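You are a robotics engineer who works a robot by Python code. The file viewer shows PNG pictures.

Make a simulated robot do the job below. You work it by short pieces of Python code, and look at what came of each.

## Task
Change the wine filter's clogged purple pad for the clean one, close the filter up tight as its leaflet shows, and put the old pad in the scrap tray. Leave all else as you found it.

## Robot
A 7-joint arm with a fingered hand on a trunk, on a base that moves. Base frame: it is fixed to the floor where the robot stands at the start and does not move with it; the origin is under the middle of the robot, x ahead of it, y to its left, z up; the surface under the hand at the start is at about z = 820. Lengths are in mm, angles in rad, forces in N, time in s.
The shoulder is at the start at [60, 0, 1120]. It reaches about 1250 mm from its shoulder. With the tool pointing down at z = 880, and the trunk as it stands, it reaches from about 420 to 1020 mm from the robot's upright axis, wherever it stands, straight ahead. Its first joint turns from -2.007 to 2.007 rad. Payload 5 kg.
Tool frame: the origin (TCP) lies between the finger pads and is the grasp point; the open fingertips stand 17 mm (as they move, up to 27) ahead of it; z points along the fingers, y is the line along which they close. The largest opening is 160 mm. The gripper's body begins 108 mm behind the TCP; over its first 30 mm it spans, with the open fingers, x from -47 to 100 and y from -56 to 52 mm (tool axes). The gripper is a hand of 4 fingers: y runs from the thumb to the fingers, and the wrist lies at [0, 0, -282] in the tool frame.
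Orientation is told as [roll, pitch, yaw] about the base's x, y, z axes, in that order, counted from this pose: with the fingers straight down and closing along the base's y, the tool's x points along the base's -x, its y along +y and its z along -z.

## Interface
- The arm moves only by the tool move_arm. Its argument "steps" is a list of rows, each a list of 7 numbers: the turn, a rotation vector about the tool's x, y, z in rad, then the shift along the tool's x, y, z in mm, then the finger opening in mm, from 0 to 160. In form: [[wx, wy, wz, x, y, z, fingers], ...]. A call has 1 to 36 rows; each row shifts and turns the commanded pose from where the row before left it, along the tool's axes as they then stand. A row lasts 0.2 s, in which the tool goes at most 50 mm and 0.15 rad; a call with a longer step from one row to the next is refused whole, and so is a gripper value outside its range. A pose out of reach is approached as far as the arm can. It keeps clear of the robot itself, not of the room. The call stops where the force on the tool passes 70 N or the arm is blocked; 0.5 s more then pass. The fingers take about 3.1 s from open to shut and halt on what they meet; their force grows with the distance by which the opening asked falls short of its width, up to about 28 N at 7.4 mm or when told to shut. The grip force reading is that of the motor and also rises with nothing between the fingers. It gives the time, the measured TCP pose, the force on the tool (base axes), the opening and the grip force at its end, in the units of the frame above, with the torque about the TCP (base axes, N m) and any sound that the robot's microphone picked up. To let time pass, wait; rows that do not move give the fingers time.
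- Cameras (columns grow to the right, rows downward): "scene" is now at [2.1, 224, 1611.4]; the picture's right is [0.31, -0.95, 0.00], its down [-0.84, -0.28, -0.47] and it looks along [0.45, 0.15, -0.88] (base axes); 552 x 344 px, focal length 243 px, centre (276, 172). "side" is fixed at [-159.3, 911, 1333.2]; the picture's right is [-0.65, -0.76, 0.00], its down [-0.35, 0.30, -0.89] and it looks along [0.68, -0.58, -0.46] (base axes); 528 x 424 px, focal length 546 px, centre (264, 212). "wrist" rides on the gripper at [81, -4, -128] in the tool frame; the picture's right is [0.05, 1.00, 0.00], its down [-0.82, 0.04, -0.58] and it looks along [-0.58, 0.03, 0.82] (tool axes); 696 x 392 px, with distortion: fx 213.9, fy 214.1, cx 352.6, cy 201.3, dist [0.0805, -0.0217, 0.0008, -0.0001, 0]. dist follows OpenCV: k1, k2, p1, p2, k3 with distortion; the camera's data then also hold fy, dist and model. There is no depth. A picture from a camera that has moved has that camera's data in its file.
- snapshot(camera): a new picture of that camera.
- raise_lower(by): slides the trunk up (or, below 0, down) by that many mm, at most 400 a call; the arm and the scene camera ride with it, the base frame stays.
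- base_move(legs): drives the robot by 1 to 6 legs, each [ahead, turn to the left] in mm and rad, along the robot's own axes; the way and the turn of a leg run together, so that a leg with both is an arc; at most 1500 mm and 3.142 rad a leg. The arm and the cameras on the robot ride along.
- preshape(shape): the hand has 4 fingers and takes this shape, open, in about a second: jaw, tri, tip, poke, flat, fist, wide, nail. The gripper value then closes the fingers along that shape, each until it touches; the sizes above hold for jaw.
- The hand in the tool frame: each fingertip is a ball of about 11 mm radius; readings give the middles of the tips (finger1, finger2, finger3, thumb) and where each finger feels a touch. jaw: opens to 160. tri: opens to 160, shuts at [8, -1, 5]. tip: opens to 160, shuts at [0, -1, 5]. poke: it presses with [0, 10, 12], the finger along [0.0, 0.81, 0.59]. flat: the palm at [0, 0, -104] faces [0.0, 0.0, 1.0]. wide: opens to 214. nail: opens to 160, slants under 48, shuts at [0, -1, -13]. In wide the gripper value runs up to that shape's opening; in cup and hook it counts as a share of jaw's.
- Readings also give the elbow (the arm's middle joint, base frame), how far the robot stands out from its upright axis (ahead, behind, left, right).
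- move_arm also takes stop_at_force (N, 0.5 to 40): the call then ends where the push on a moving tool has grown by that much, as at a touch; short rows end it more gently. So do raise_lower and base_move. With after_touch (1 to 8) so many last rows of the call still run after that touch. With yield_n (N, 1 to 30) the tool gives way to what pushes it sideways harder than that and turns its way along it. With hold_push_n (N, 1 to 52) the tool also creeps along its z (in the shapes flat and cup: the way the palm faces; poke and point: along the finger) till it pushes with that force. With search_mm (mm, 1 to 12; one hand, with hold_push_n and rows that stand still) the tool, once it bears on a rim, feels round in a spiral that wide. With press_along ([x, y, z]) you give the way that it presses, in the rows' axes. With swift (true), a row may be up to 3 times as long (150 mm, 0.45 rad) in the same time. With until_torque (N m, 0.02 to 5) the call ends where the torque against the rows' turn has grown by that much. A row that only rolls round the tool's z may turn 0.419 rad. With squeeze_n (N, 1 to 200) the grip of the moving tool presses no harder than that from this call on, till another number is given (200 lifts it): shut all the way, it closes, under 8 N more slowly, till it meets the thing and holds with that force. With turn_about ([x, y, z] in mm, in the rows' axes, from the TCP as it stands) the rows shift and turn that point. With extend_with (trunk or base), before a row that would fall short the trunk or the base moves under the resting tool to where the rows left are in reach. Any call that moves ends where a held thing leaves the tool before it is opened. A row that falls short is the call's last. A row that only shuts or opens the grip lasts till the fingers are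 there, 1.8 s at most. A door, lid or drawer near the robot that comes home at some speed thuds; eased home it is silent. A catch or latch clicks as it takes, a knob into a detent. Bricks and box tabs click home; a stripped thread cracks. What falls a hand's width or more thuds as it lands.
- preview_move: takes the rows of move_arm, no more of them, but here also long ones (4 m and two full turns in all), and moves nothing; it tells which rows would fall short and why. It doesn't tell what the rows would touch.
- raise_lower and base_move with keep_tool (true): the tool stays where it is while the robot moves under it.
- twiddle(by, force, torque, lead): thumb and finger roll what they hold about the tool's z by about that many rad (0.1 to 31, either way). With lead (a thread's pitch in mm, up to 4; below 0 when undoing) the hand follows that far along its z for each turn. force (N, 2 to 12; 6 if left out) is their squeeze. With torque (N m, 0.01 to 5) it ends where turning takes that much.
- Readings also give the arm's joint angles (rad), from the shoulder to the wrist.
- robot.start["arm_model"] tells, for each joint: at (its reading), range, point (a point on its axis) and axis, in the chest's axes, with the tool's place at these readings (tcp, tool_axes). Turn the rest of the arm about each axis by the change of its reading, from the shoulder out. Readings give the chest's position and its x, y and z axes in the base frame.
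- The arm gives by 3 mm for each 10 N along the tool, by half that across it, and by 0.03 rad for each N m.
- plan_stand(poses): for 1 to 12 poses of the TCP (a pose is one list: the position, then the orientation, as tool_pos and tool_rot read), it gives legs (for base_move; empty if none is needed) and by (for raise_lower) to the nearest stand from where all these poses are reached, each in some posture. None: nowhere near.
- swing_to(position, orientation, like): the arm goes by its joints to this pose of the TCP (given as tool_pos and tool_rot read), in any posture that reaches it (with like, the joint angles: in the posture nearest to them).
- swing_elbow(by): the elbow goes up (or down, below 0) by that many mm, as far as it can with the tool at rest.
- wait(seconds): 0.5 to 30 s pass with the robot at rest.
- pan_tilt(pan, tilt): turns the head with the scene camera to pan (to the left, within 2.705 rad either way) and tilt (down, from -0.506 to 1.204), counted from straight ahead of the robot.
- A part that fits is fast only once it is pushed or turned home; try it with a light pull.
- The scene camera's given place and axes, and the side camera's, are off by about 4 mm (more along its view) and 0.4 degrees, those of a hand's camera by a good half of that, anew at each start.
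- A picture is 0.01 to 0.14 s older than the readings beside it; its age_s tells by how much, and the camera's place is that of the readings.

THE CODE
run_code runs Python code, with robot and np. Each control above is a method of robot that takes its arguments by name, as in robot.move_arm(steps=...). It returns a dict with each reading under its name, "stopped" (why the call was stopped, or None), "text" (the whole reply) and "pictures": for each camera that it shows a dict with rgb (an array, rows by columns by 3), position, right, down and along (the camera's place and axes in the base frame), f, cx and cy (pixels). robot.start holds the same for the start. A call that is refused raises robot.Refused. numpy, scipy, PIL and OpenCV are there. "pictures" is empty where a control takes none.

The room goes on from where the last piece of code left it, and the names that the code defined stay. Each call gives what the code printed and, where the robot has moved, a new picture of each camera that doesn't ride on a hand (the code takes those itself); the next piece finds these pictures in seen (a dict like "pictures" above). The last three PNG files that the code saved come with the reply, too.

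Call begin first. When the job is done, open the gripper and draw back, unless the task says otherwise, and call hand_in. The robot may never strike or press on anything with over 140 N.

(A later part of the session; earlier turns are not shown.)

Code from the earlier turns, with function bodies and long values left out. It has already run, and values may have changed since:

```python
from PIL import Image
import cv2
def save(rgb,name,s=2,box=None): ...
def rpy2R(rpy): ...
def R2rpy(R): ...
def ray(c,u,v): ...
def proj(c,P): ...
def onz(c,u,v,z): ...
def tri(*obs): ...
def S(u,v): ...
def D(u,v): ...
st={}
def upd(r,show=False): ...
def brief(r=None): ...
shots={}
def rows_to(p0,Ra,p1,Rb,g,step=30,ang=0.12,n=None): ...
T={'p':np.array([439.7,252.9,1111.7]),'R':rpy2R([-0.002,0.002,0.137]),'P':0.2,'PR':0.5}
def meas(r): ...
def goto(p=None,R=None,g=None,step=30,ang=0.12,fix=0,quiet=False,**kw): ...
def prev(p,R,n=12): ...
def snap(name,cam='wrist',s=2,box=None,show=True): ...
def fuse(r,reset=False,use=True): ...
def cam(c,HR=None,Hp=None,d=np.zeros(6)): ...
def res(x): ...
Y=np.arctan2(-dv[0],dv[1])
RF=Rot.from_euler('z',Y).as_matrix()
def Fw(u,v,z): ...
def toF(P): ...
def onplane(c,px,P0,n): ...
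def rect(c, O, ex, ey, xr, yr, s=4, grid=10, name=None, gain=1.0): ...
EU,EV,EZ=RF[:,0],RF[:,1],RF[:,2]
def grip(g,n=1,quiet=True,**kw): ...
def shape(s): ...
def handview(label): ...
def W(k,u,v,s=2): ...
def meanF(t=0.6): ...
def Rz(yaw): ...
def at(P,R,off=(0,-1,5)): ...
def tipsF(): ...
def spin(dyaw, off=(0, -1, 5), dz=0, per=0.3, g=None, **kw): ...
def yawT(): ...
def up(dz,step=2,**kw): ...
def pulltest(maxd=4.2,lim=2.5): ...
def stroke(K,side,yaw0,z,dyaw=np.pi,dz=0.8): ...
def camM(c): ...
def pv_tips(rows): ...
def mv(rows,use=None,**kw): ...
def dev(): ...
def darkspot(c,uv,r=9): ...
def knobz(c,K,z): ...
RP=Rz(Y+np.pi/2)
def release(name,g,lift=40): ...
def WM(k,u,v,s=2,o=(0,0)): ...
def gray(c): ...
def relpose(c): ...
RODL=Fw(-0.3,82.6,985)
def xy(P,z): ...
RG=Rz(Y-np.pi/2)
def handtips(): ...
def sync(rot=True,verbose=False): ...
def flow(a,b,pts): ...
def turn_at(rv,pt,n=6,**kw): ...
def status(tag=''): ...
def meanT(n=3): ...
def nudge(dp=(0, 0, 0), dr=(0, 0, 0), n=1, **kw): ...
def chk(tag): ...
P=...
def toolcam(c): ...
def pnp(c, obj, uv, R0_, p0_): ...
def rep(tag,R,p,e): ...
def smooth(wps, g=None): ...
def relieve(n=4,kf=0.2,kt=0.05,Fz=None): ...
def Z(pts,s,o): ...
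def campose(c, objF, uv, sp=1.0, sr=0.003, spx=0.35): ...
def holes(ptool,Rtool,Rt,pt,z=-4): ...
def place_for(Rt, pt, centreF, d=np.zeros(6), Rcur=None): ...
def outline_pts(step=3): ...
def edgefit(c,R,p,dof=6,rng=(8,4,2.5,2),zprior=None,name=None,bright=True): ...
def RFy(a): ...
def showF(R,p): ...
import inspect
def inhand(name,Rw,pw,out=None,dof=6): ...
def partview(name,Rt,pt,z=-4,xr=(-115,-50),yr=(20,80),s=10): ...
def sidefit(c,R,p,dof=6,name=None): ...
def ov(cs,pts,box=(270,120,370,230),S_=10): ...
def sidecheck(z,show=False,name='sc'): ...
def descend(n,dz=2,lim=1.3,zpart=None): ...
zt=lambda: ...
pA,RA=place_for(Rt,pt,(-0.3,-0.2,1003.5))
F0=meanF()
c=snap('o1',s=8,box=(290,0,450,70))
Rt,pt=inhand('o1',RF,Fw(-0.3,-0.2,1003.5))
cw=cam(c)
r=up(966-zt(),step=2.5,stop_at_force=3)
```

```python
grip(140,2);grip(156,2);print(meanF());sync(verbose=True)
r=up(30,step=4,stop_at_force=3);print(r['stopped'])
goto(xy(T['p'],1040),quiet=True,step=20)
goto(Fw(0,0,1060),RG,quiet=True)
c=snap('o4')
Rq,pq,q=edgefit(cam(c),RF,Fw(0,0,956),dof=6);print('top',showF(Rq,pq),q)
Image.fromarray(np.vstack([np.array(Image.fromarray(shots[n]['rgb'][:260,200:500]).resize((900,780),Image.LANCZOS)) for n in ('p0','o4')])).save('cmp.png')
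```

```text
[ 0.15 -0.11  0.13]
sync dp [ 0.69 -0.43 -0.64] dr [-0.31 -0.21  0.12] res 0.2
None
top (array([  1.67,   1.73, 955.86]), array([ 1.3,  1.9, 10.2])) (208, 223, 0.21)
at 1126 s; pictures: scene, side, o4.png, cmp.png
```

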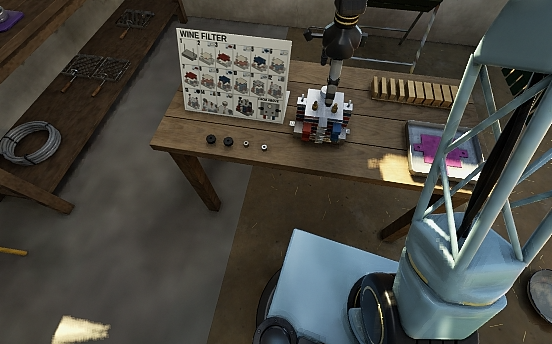

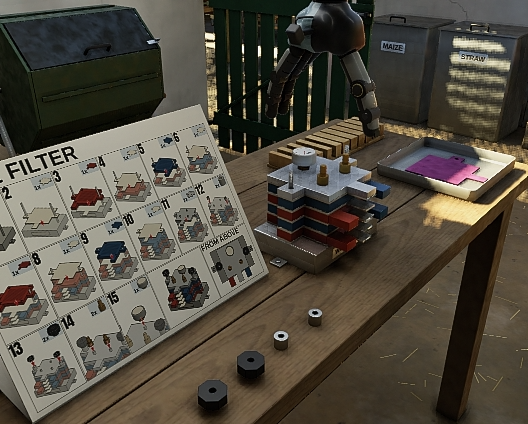

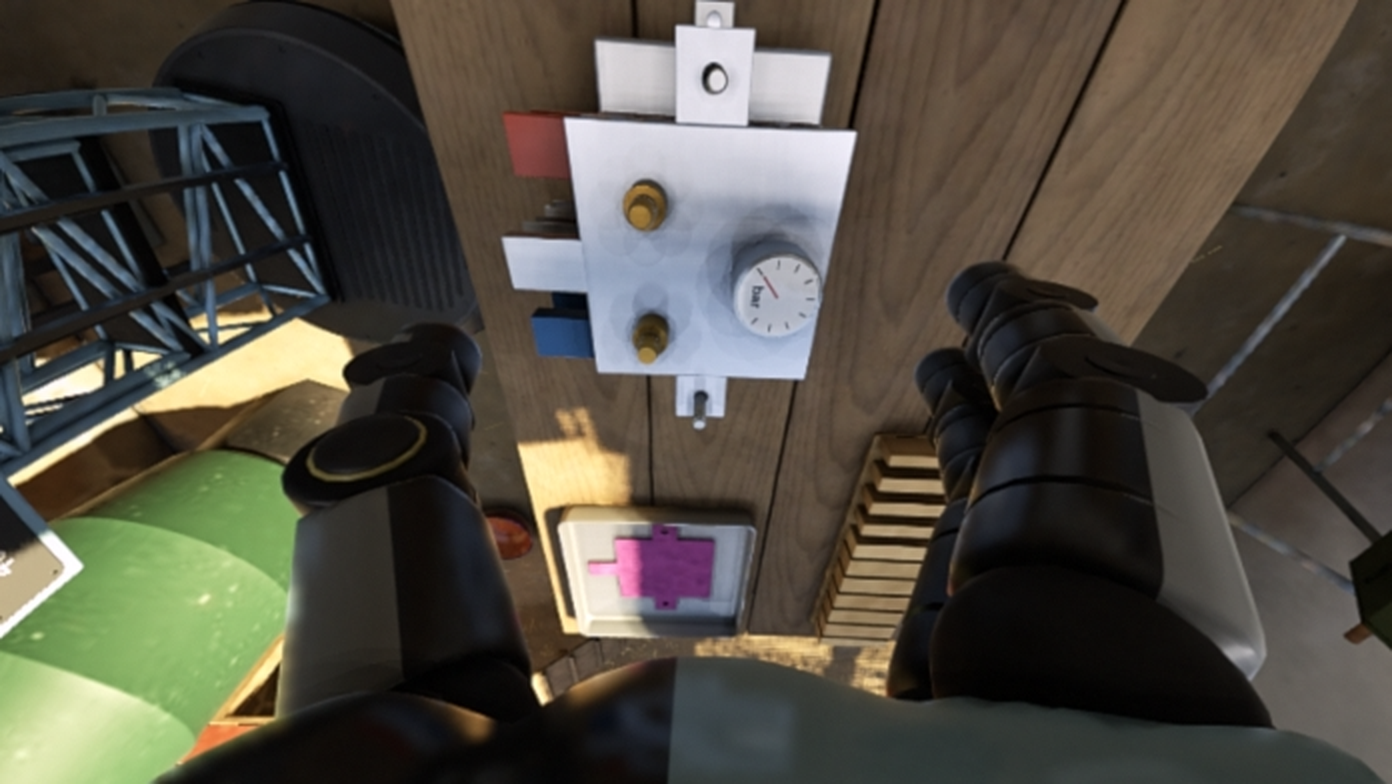

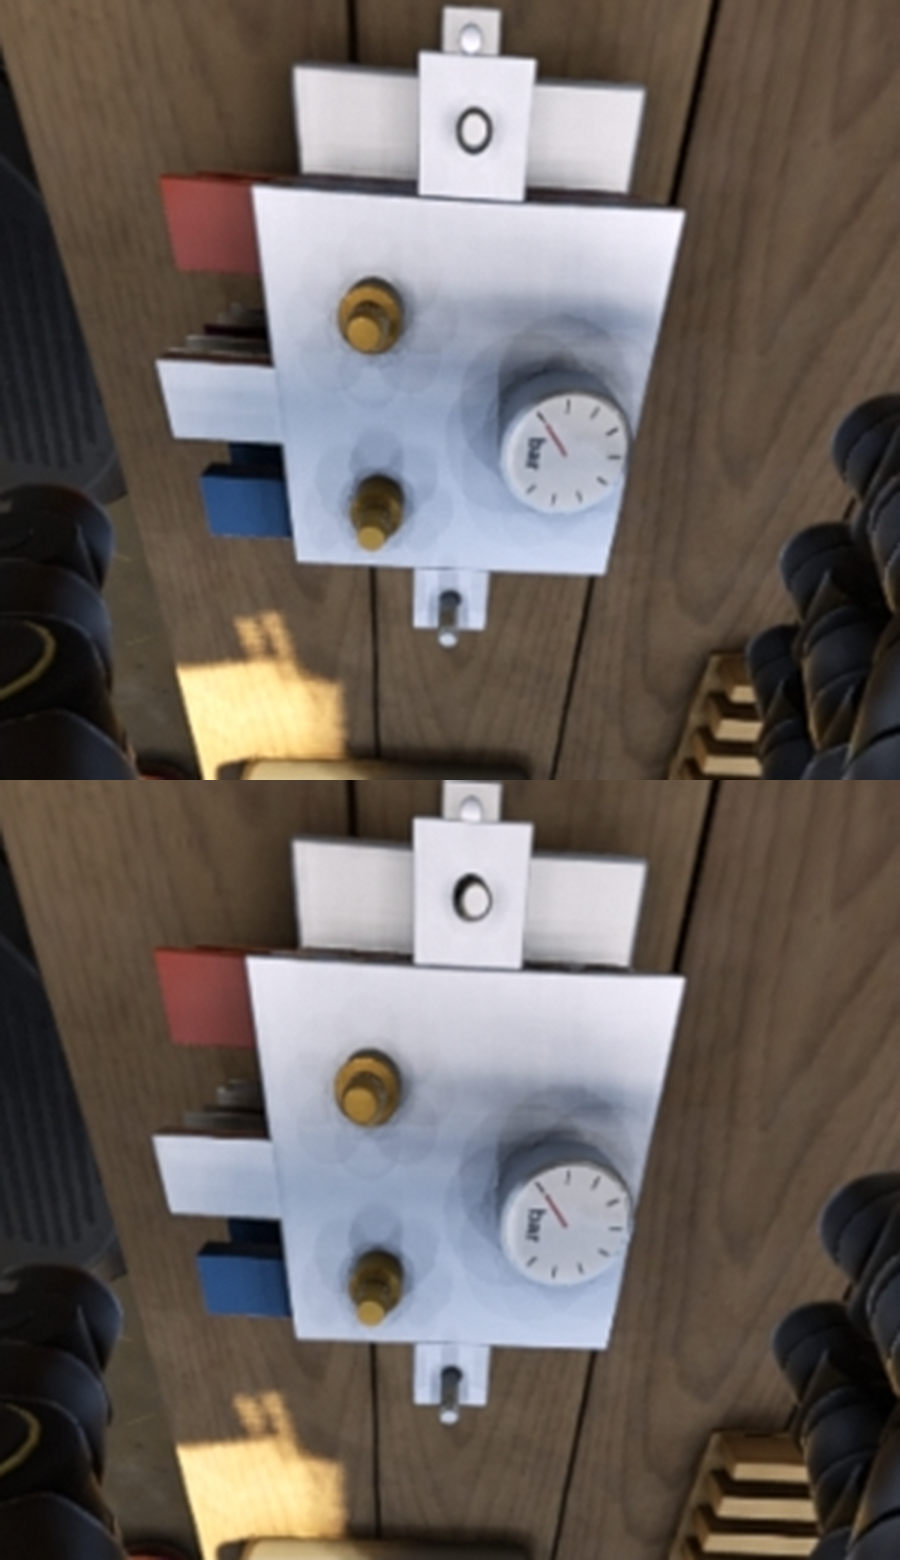

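```python
for n in ['l1','l2','l3','l4','m1','m2','m3','m4','m5','sR_on','sL_on','pk_sR','pk_sL','pk_kR','pk_kL','a1','a2','a3','k10','k11','g1','g2','g3','t0','t1']:
    c_=shots[n];print(n,toF(c_['Tp']).round(1) if 'Tp' in c_ else None,(R2rpy(c_['TR'])-[0,0,Y]).round(3) if 'TR' in c_ else None)
def sheet(ns,cols=2,name='fs.png',s=1):
    ims=[shots[n]['rgb'] for n in ns]
    while len(ims)%cols: ims.append(np.zeros_like(ims[0]))
    im=np.vstack([np.hstack(ims[i:i+cols]) for i in range(0,len(ims),cols)])
    Image.fromarray(im).resize((int(im.shape[1]*s),int(im.shape[0]*s)),Image.LANCZOS).save(name)
sheet(['l1','l2','l3','l4','m1','m2','m3','m4'],name='f1.png')
sheet(['sR_on','sL_on','pk_sR','pu_sR','pk_kR','pu_kR','pk_kL','pu_kL'],name='f2.png')
```

```text
l1 None None
l2 None None
l3 None None
l4 None None
m1 [  16.3   -1.4 1059.9] [-0.    0.   -0.01]
m2 [ -54.3   -0.8 1059.9] [ 0.    0.   -0.01]
m3 [  -7.5  -26.2 1080. ] [ 0.   -0.    1.56]
m4 [  -4.5   -6.4 1079.9] [ 0.    0.   -1.58]
m5 [  -4.4   -6.4 1080.1] [ 0.    0.   -3.15]
sR_on [ -1.3 -83.  974. ] [0.   0.   1.57]
sL_on [ -1.3  82.6 974. ] [0.   0.   1.57]
pk_sR [-139.8  271.2  839. ] [0.   0.   1.57]
pk_sL [-141.5  199.8  837.4] [0.   0.   1.57]
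pk_kR [-142.5  409.   842.3] [0.   0.   1.57]
pk_kL [-141.3  339.6  839. ] [0.   0.   1.57]
a1 [ -1.3  82.6 974. ] [0.   0.   1.57]
a2 [ -1.3  82.6 974. ] [0.   0.   1.57]
a3 [  -1.3   82.6 1019. ] [0.   0.   1.57]
k10 [   0.9  -82.6 1025. ] [ 0.    0.   -1.18]
k11 [-141.  410.  945.] [0.   0.   1.57]
g1 [  -1.   83. 1020.] [0.   0.   1.57]
g2 [  -1.  -83. 1020.] [0.   0.   1.57]
g3 [  -1.  -20. 1035.] [0.   0.   1.57]
t0 [  -1.   -20.8 1034.7] [0.   0.   1.57]
t1 [  -1.   -20.8 1034.7] [0.   0.   1.57]
at 1126 s; pictures: f1.png, f2.png
```

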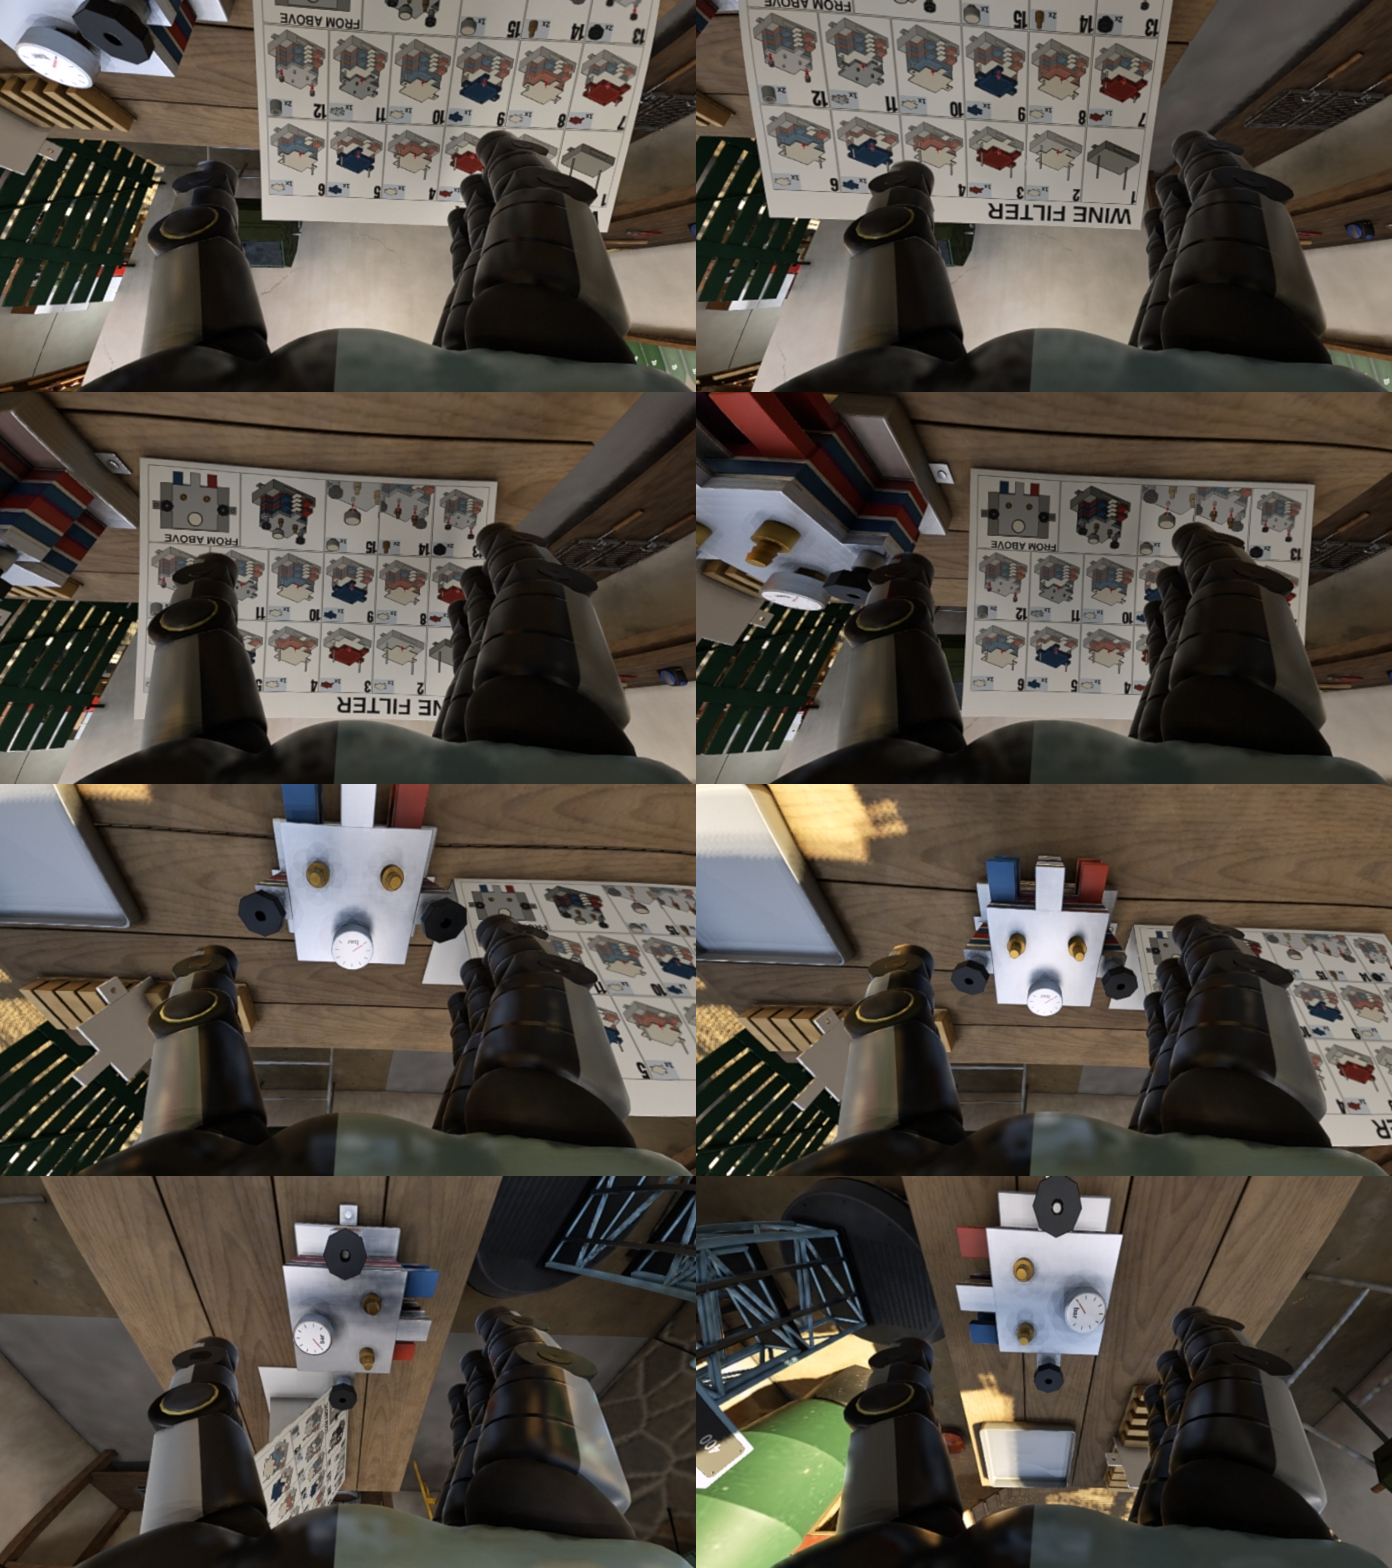

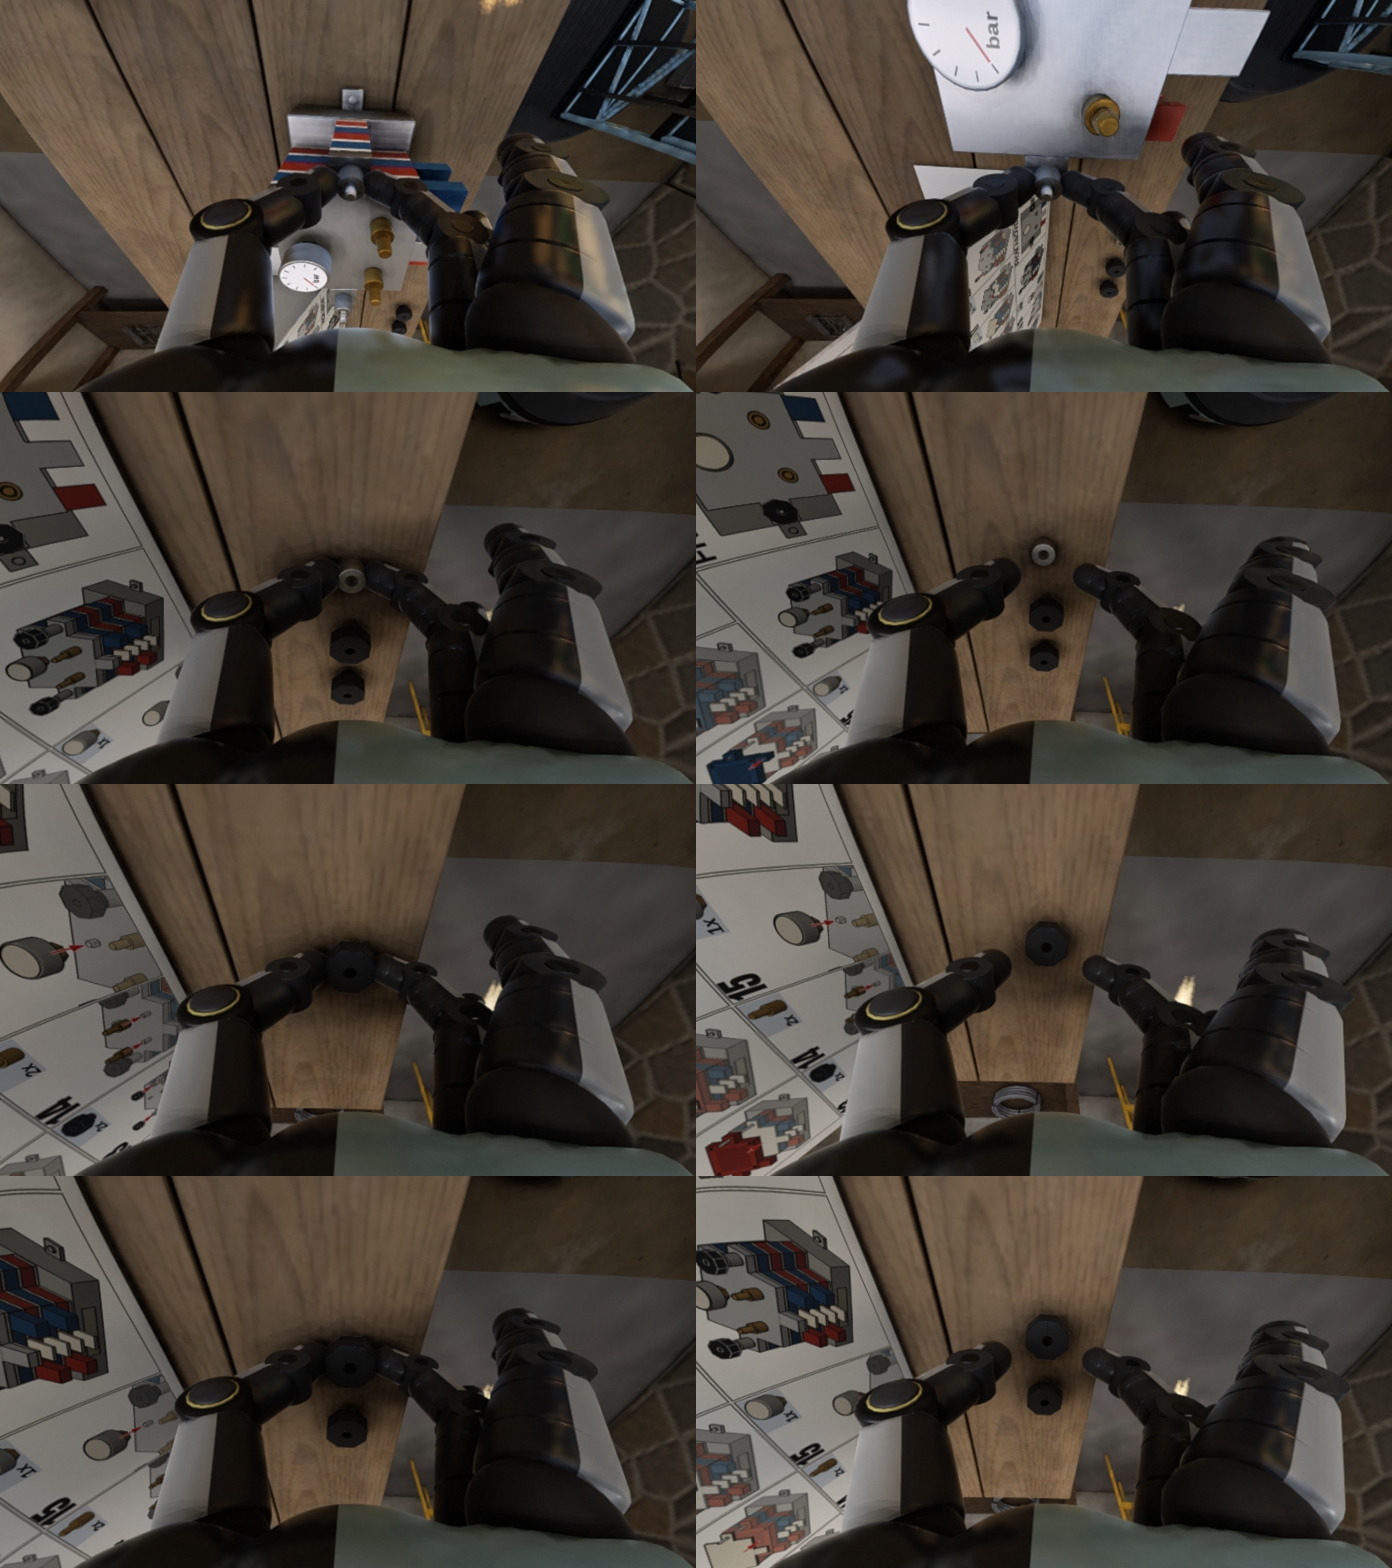

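```python
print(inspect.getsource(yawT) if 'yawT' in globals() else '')
goto(Fw(-100,0,1060),RG,quiet=True)
shape('tip');grip(40,3)
spin(np.pi,per=0.35);sync(verbose=True);brief()
goto(Fw(-141,200,1000),RP,quiet=True)
goto(Fw(-141,200,880),RP,quiet=True,step=20);sync(verbose=True)
c=snap('q0',s=6,box=(270,100,430,260))
cw=cam(c)
for n,v in (('sL',200),('sR',270),('kL',340),('kR',410)): print(n,proj(cw,Fw(-140,v,840)))
print(st['r']['fingertips'])
```

```text
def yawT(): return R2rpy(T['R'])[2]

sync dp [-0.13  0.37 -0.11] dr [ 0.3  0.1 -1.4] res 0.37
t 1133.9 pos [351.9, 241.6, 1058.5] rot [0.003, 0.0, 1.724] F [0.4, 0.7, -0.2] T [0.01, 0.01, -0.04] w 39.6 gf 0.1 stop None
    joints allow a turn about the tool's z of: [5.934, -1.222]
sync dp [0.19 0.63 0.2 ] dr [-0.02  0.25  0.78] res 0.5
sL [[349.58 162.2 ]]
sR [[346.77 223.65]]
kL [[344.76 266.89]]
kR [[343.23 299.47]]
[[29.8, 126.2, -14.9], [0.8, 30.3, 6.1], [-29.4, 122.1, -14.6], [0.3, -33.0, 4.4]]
at 1138 s; pictures: scene, side, q0.png
```

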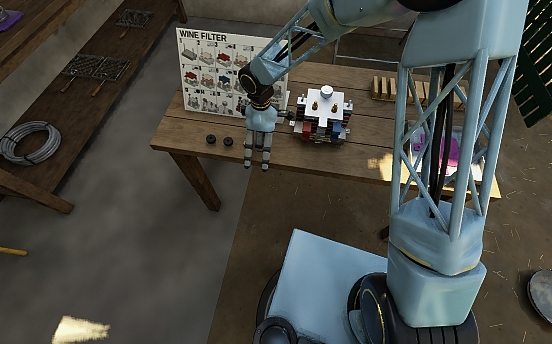

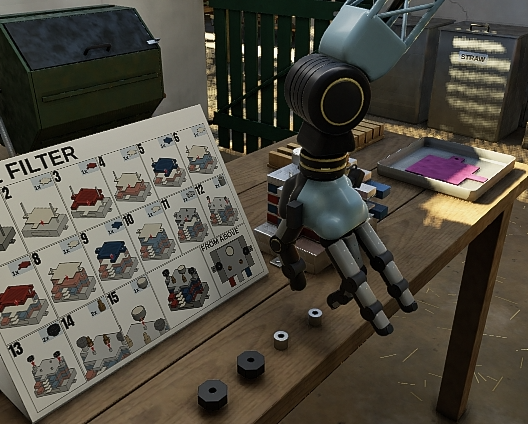

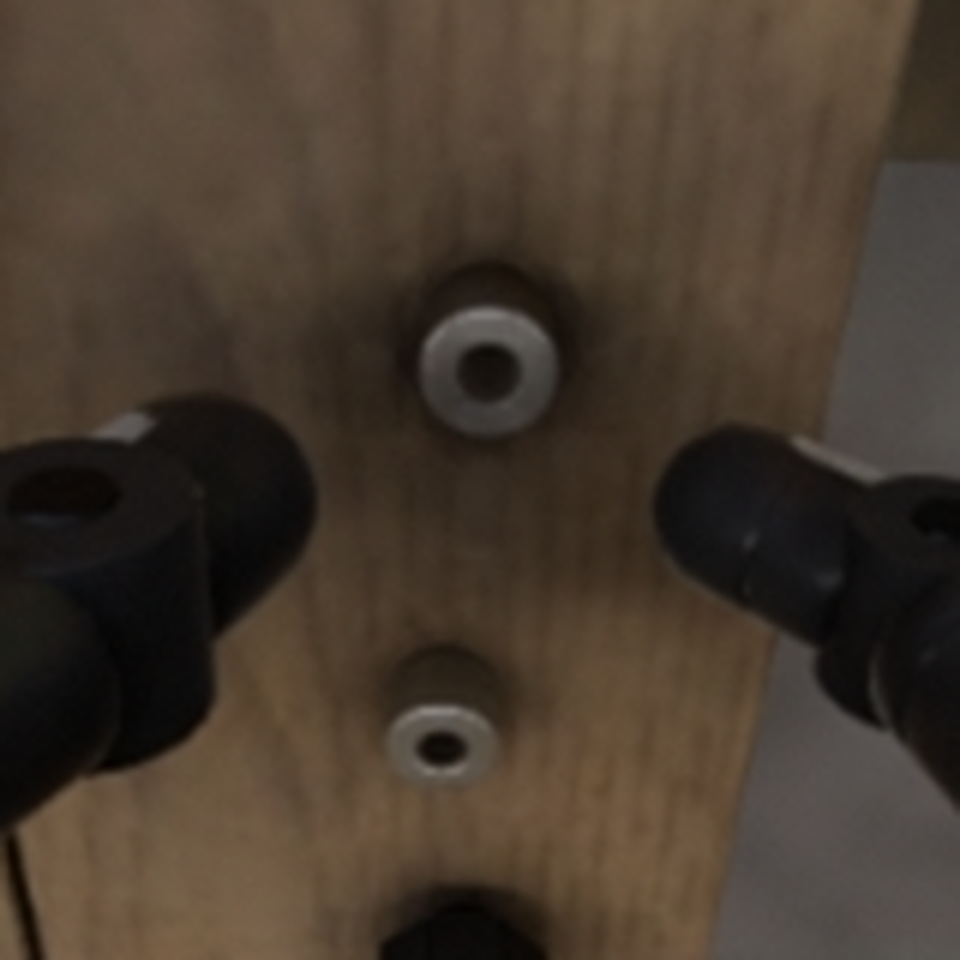

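```python
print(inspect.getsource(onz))
P=onz(cw,Z([(490,372)],6,(270,100))[0],840);P=np.array(P).reshape(-1)[:3];print(toF(P))
P2=np.array(onz(cw,Z([(441,748)],6,(270,100))[0],840)).reshape(-1)[:3];print(toF(P2))
grip(36,2)
goto(at(xy(P,860),RP),RP,quiet=True,step=8)
r=goto(at(xy(P,834),RP),RP,quiet=True,step=4,stop_at_force=3);print(r['stopped'],meanF())
c=snap('q1',s=6,box=(290,130,410,230))
print(toF(T['p']),toF(st['p']),proj(cam(c),xy(P,840)),st['r']['fingertips'])
print(proj(toolcam(c),np.array([[0,-1,-1.],[0,-1,5]])))
```

```text
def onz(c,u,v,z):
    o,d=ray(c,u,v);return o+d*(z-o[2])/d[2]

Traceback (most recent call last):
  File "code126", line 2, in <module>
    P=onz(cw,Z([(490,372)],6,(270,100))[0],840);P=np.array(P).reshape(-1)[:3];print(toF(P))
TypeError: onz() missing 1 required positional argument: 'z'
at 1138 s; pictures: none, as the robot has not moved
```

```python
P=onz(cw,*Z([(490,372)],6,(270,100))[0],840);print(toF(P))
P2=onz(cw,*Z([(441,748)],6,(270,100))[0],840);print(toF(P2))
grip(36,2)
goto(at(xy(P,860),RP),RP,quiet=True,step=8)
r=goto(at(xy(P,834),RP),RP,quiet=True,step=4,stop_at_force=3);print(r['stopped'],meanF())
c=snap('q1',s=8,box=(290,130,410,230))
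print(toF(T['p']),toF(st['p']),proj(cam(c),xy(P,840)),st['r']['fingertips'])
print(proj(toolcam(c),np.array([[0,-1,-1.],[0,-1,5]])))
```

```text
[-141.34  199.29  840.  ]
[-136.06  270.91  840.  ]
None [0.02 0.   0.11]
[-142.34  199.29  839.  ] [-142.3   197.34  840.7 ] [[348.5  187.86]] [[29.8, 126.2, -14.9], [-0.2, 27.8, 6.5], [-30.4, 121.5, -13.5], [-0.4, -31.2, 4.2]]
[[348.5  187.86]
 [348.63 183.55]]
at 1142 s; pictures: scene, side, q1.png
```

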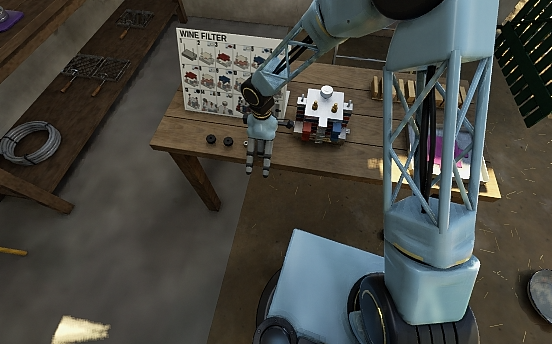

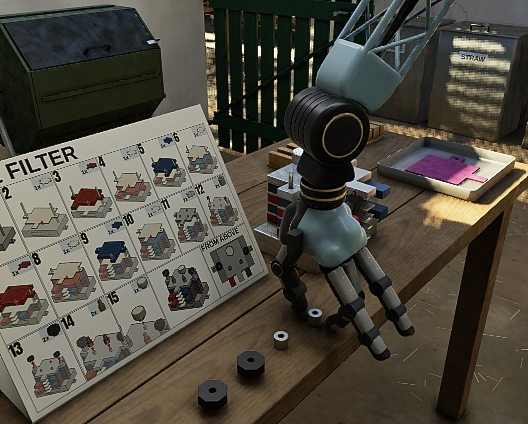

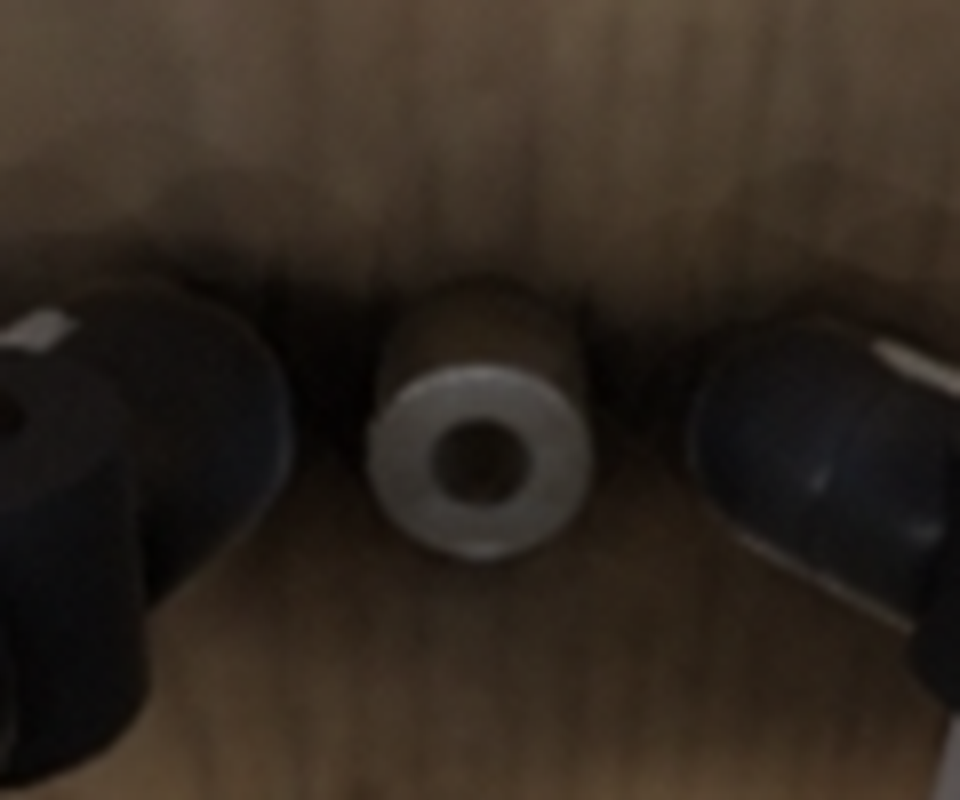

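```python
grip(8,3,squeeze_n=12);status('pinch')
snap('q2',show=False)
up(20,step=4);snap('q3',show=False)
def crops(ns,box,s=8,gam=0.6,name='cmp.png',marks=None):
    ims=[]
    for n in ns:
        im=np.array(Image.fromarray(shots[n]['rgb']).crop(box).resize(((box[2]-box[0])*s,(box[3]-box[1])*s),Image.BICUBIC))
        im=(255*(im/255.)**gam).astype(np.uint8)
        for x in range(-(-box[0]//10)*10,box[2],10):
            cv2.putText(im,str(x),(int((x+.5-box[0])*s)-12,12),0,0.4,(255,255,0),1)
            for y in range(-(-box[1]//10)*10,box[3],10): cv2.circle(im,(int((x+.5-box[0])*s),int((y+.5-box[1])*s)),1,(0,255,0),-1)
        for y in range(-(-box[1]//10)*10,box[3],10): cv2.putText(im,str(y),(0,int((y+.5-box[1])*s)+4),0,0.4,(255,255,0),1)
        if marks and n in marks:
            for a,b in marks[n]: cv2.drawMarker(im,(int((a+.5-box[0])*s),int((b+.5-box[1])*s)),(0,255,255),0,11)
        ims.append(im)
    Image.fromarray(np.hstack(ims)).save(name)
crops(['q2','q3','sL_on','sR_on'],(322,155,378,210),s=8)
```

```text
pinch F [-0.41 -0.16  0.  ] T [-0.02, -0.06, -0.02] w 17.2 gf 11.7 z 840.7 
   tips [[30.1, 96.6, 4.7], [-0.7, 16.0, 5.2], [-30.3, 97.1, 3.4], [0.4, -20.2, 2.6]] 
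   touch [None, [0.3, 8.0, 4.7], None, [0.3, -9.9, 4.3]]
at 1146 s; pictures: scene, side, cmp.png
```

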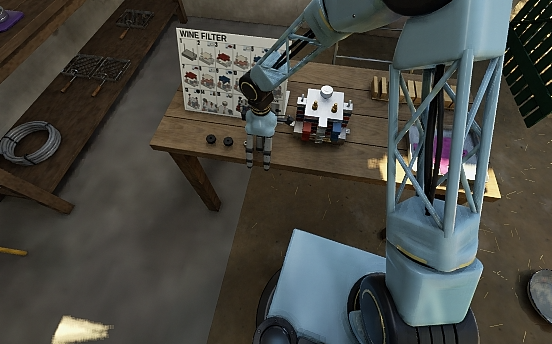

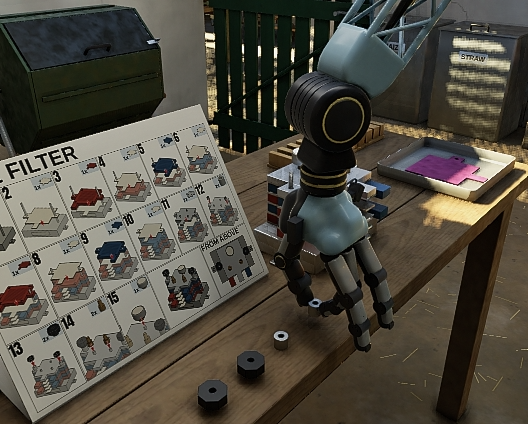

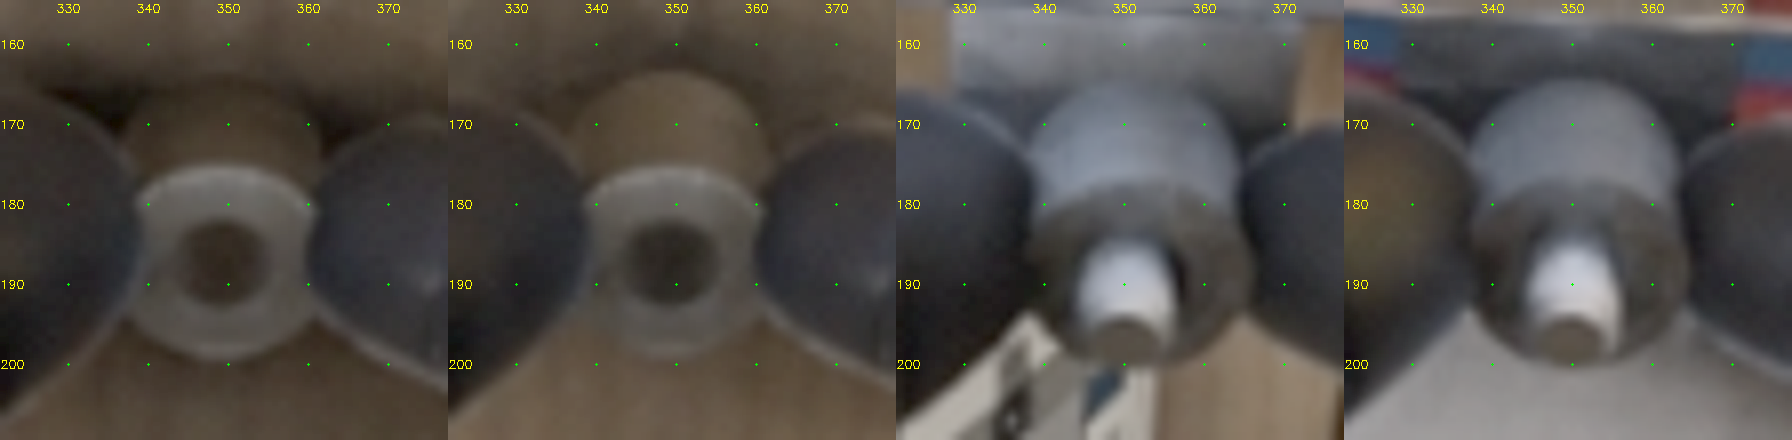

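```python
up(-18,step=4);r=up(-3,step=1,stop_at_force=1.5);print(r['stopped'],toF(T['p']),toF(st['p']),meanF())
grip(30,3);sync(verbose=True)
c=snap('q4',show=False)
r=goto(at(xy(P,831.6),RP),RP,quiet=True,step=1,stop_at_force=2);print(r['stopped'],toF(T['p']),toF(st['p']),meanF())
snap('q5',show=False)
crops(['q1','q4','q5'],(315,150,385,215),s=8)
```

```text
stopped in row 3: the force on the tool changed by as much as was asked; the commanded pose now lies on the row's line, as far along as the tool got [-142.51  198.84  840.05] [-143.28  199.61  840.1 ] [-0.22 -0.19  1.2 ]
sync dp [ 0.14 -0.12 -0.11] dr [-0.3   0.11  0.3 ] res 0.47
stopped in row 4: the force on the tool changed by as much as was asked; the commanded pose now lies on the row's line, as far along as the tool got [-142.42  198.83  838.33] [-143.96  198.4   838.7 ] [-0.04  0.13  0.62]
at 1153 s; pictures: scene, side, cmp.png
```

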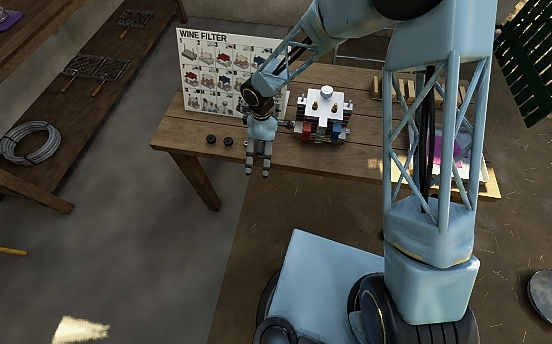

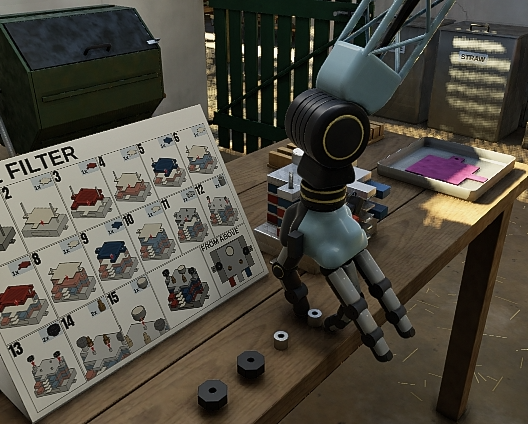

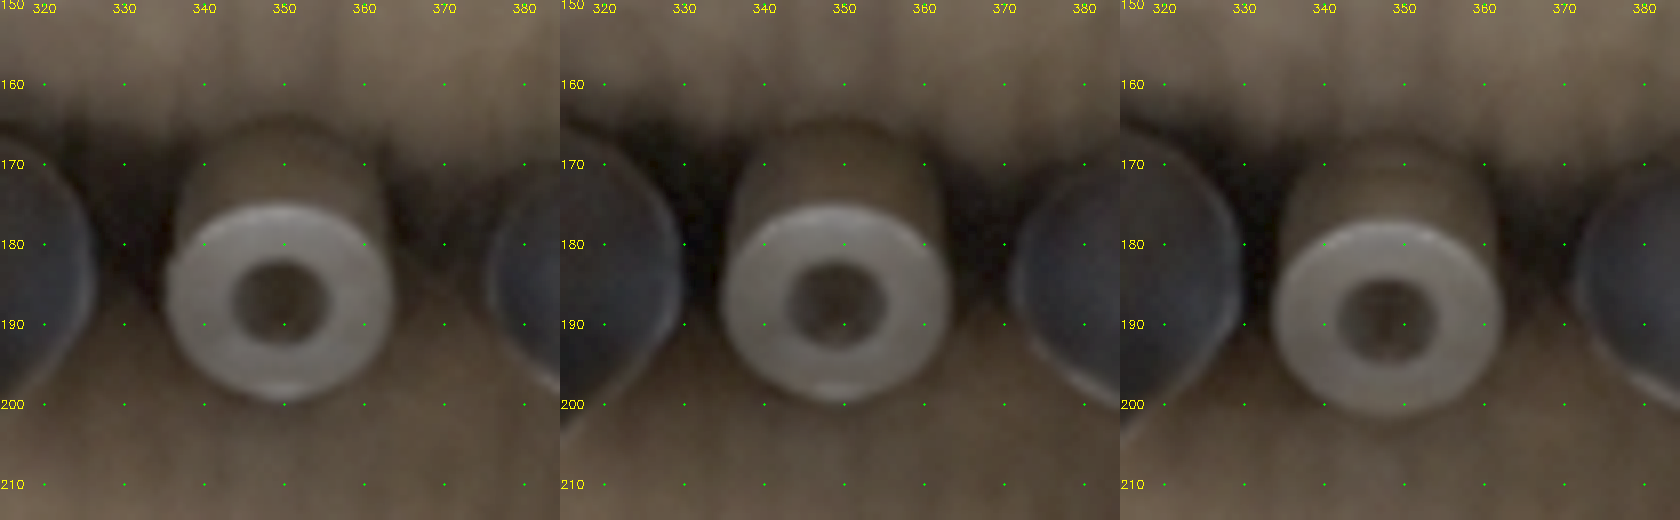

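```python
nudge(T['R']@np.array([0,-1.3,-0.2]))
grip(8,3,squeeze_n=9);status('pinch')
snap('q2',show=False)
up(20,step=4);snap('q3',show=False);status('up')
crops(['q2','q3','sL_on'],(322,155,378,210),s=10)
```

```text
pinch F [-0.03  0.09 -0.05] T [0.01, 0.01, -0.01] w 15.6 gf 9.1 z 838.2 
   tips [[30.0, 94.3, 4.2], [-0.4, 17.1, 6.0], [-30.6, 94.7, 5.8], [-0.1, -20.0, 2.8]] 
   touch [None, [0.3, 7.8, 6.4], None, [0.1, -10.2, 4.4]]
up F [ 0.13  0.33 -0.06] T [0.02, 0.0, -0.01] w 15.6 gf 9.1 z 858.2 
   tips [[30.0, 94.3, 4.2], [-0.4, 17.1, 6.0], [-30.3, 94.1, 5.2], [-0.1, -20.0, 2.8]] 
   touch [None, [0.0, 9.2, 6.2], None, [-0.5, -9.4, 3.8]]
at 1158 s; pictures: scene, side, cmp.png
```

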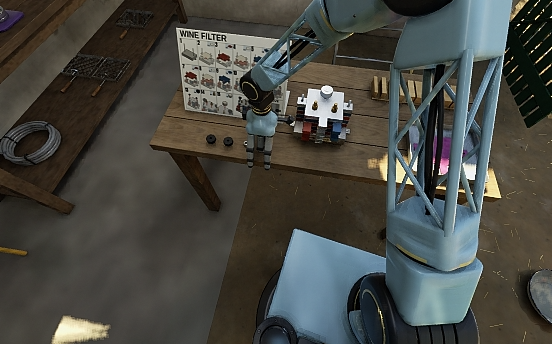

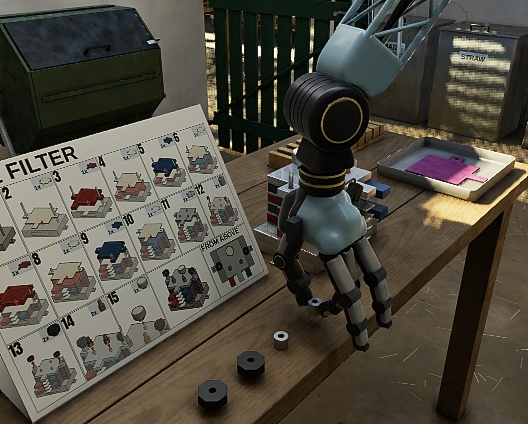

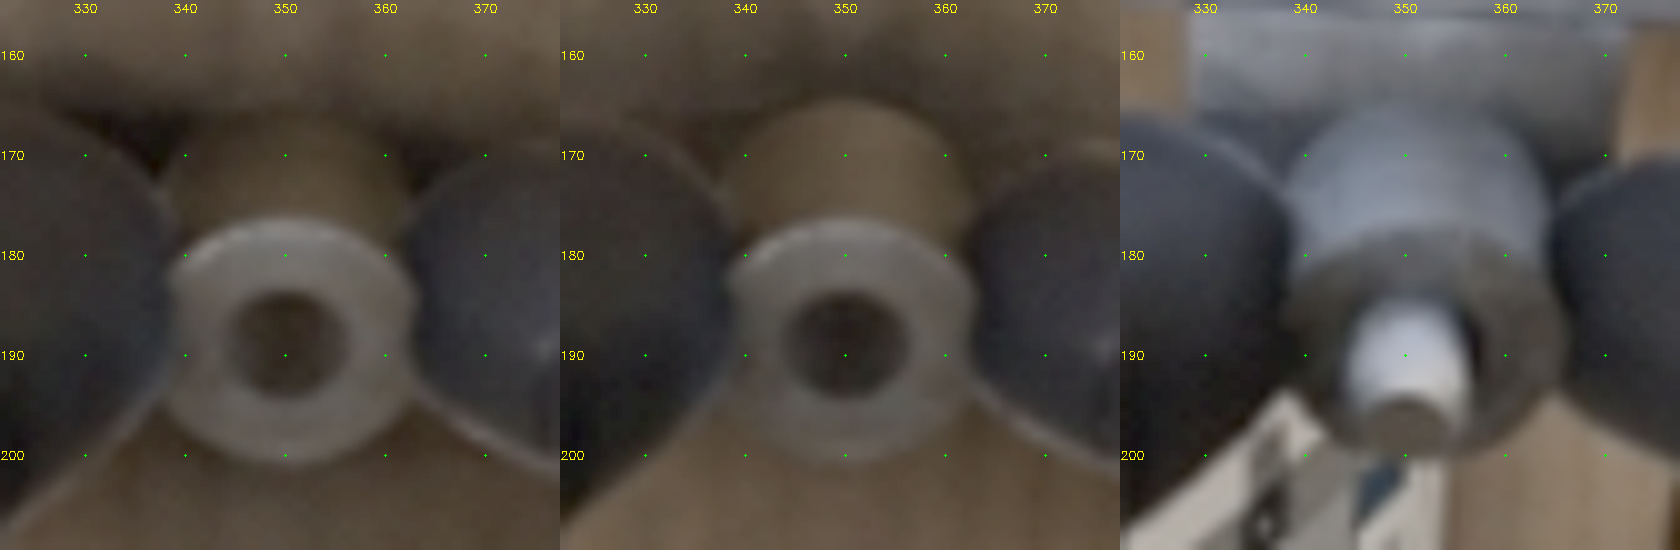

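```python
goto(xy(T['p'],1025),quiet=True,step=20)
goto(at(xy(RODL+EV*15,1020),RP),RP,quiet=True,step=20);sync(verbose=True)
goto(at(xy(RODL+EV*15,1006),RP),RP,quiet=True,step=4)
c=snap('q6')
RT_,PT_=Rq.copy(),pq.copy()
def platepose(n,out=None):
    c=shots[n];Rt_=c['TR'].T@RT_;pt_=c['TR'].T@(Fw(0,0.5,956)-c['Tp'])
    Rt_,pt_,q=edgefit(toolcam(c),Rt_,pt_,dof=6,rng=(5,4,2.5,2),name=out)
    return Rt_,pt_,q
Ra_,pa_,q=platepose('q6','ef.png');print(q,showF(c['TR']@Ra_,c['Tp']+c['TR']@pa_))
crops(['q6'],(320,125,380,205),s=12,gam=0.8,marks={'q6':proj(cam(c),RODL)})
```

```text
sync dp [-0.34  0.17 -0.22] dr [-0.35 -1.96  0.3 ] res 0.31
(96, 102, 0.19) (array([  0.42,  -1.73, 957.6 ]), array([-9.6,  1.9, 12.3]))
at 1164 s; pictures: scene, side, q6.png, ef.png, cmp.png
```

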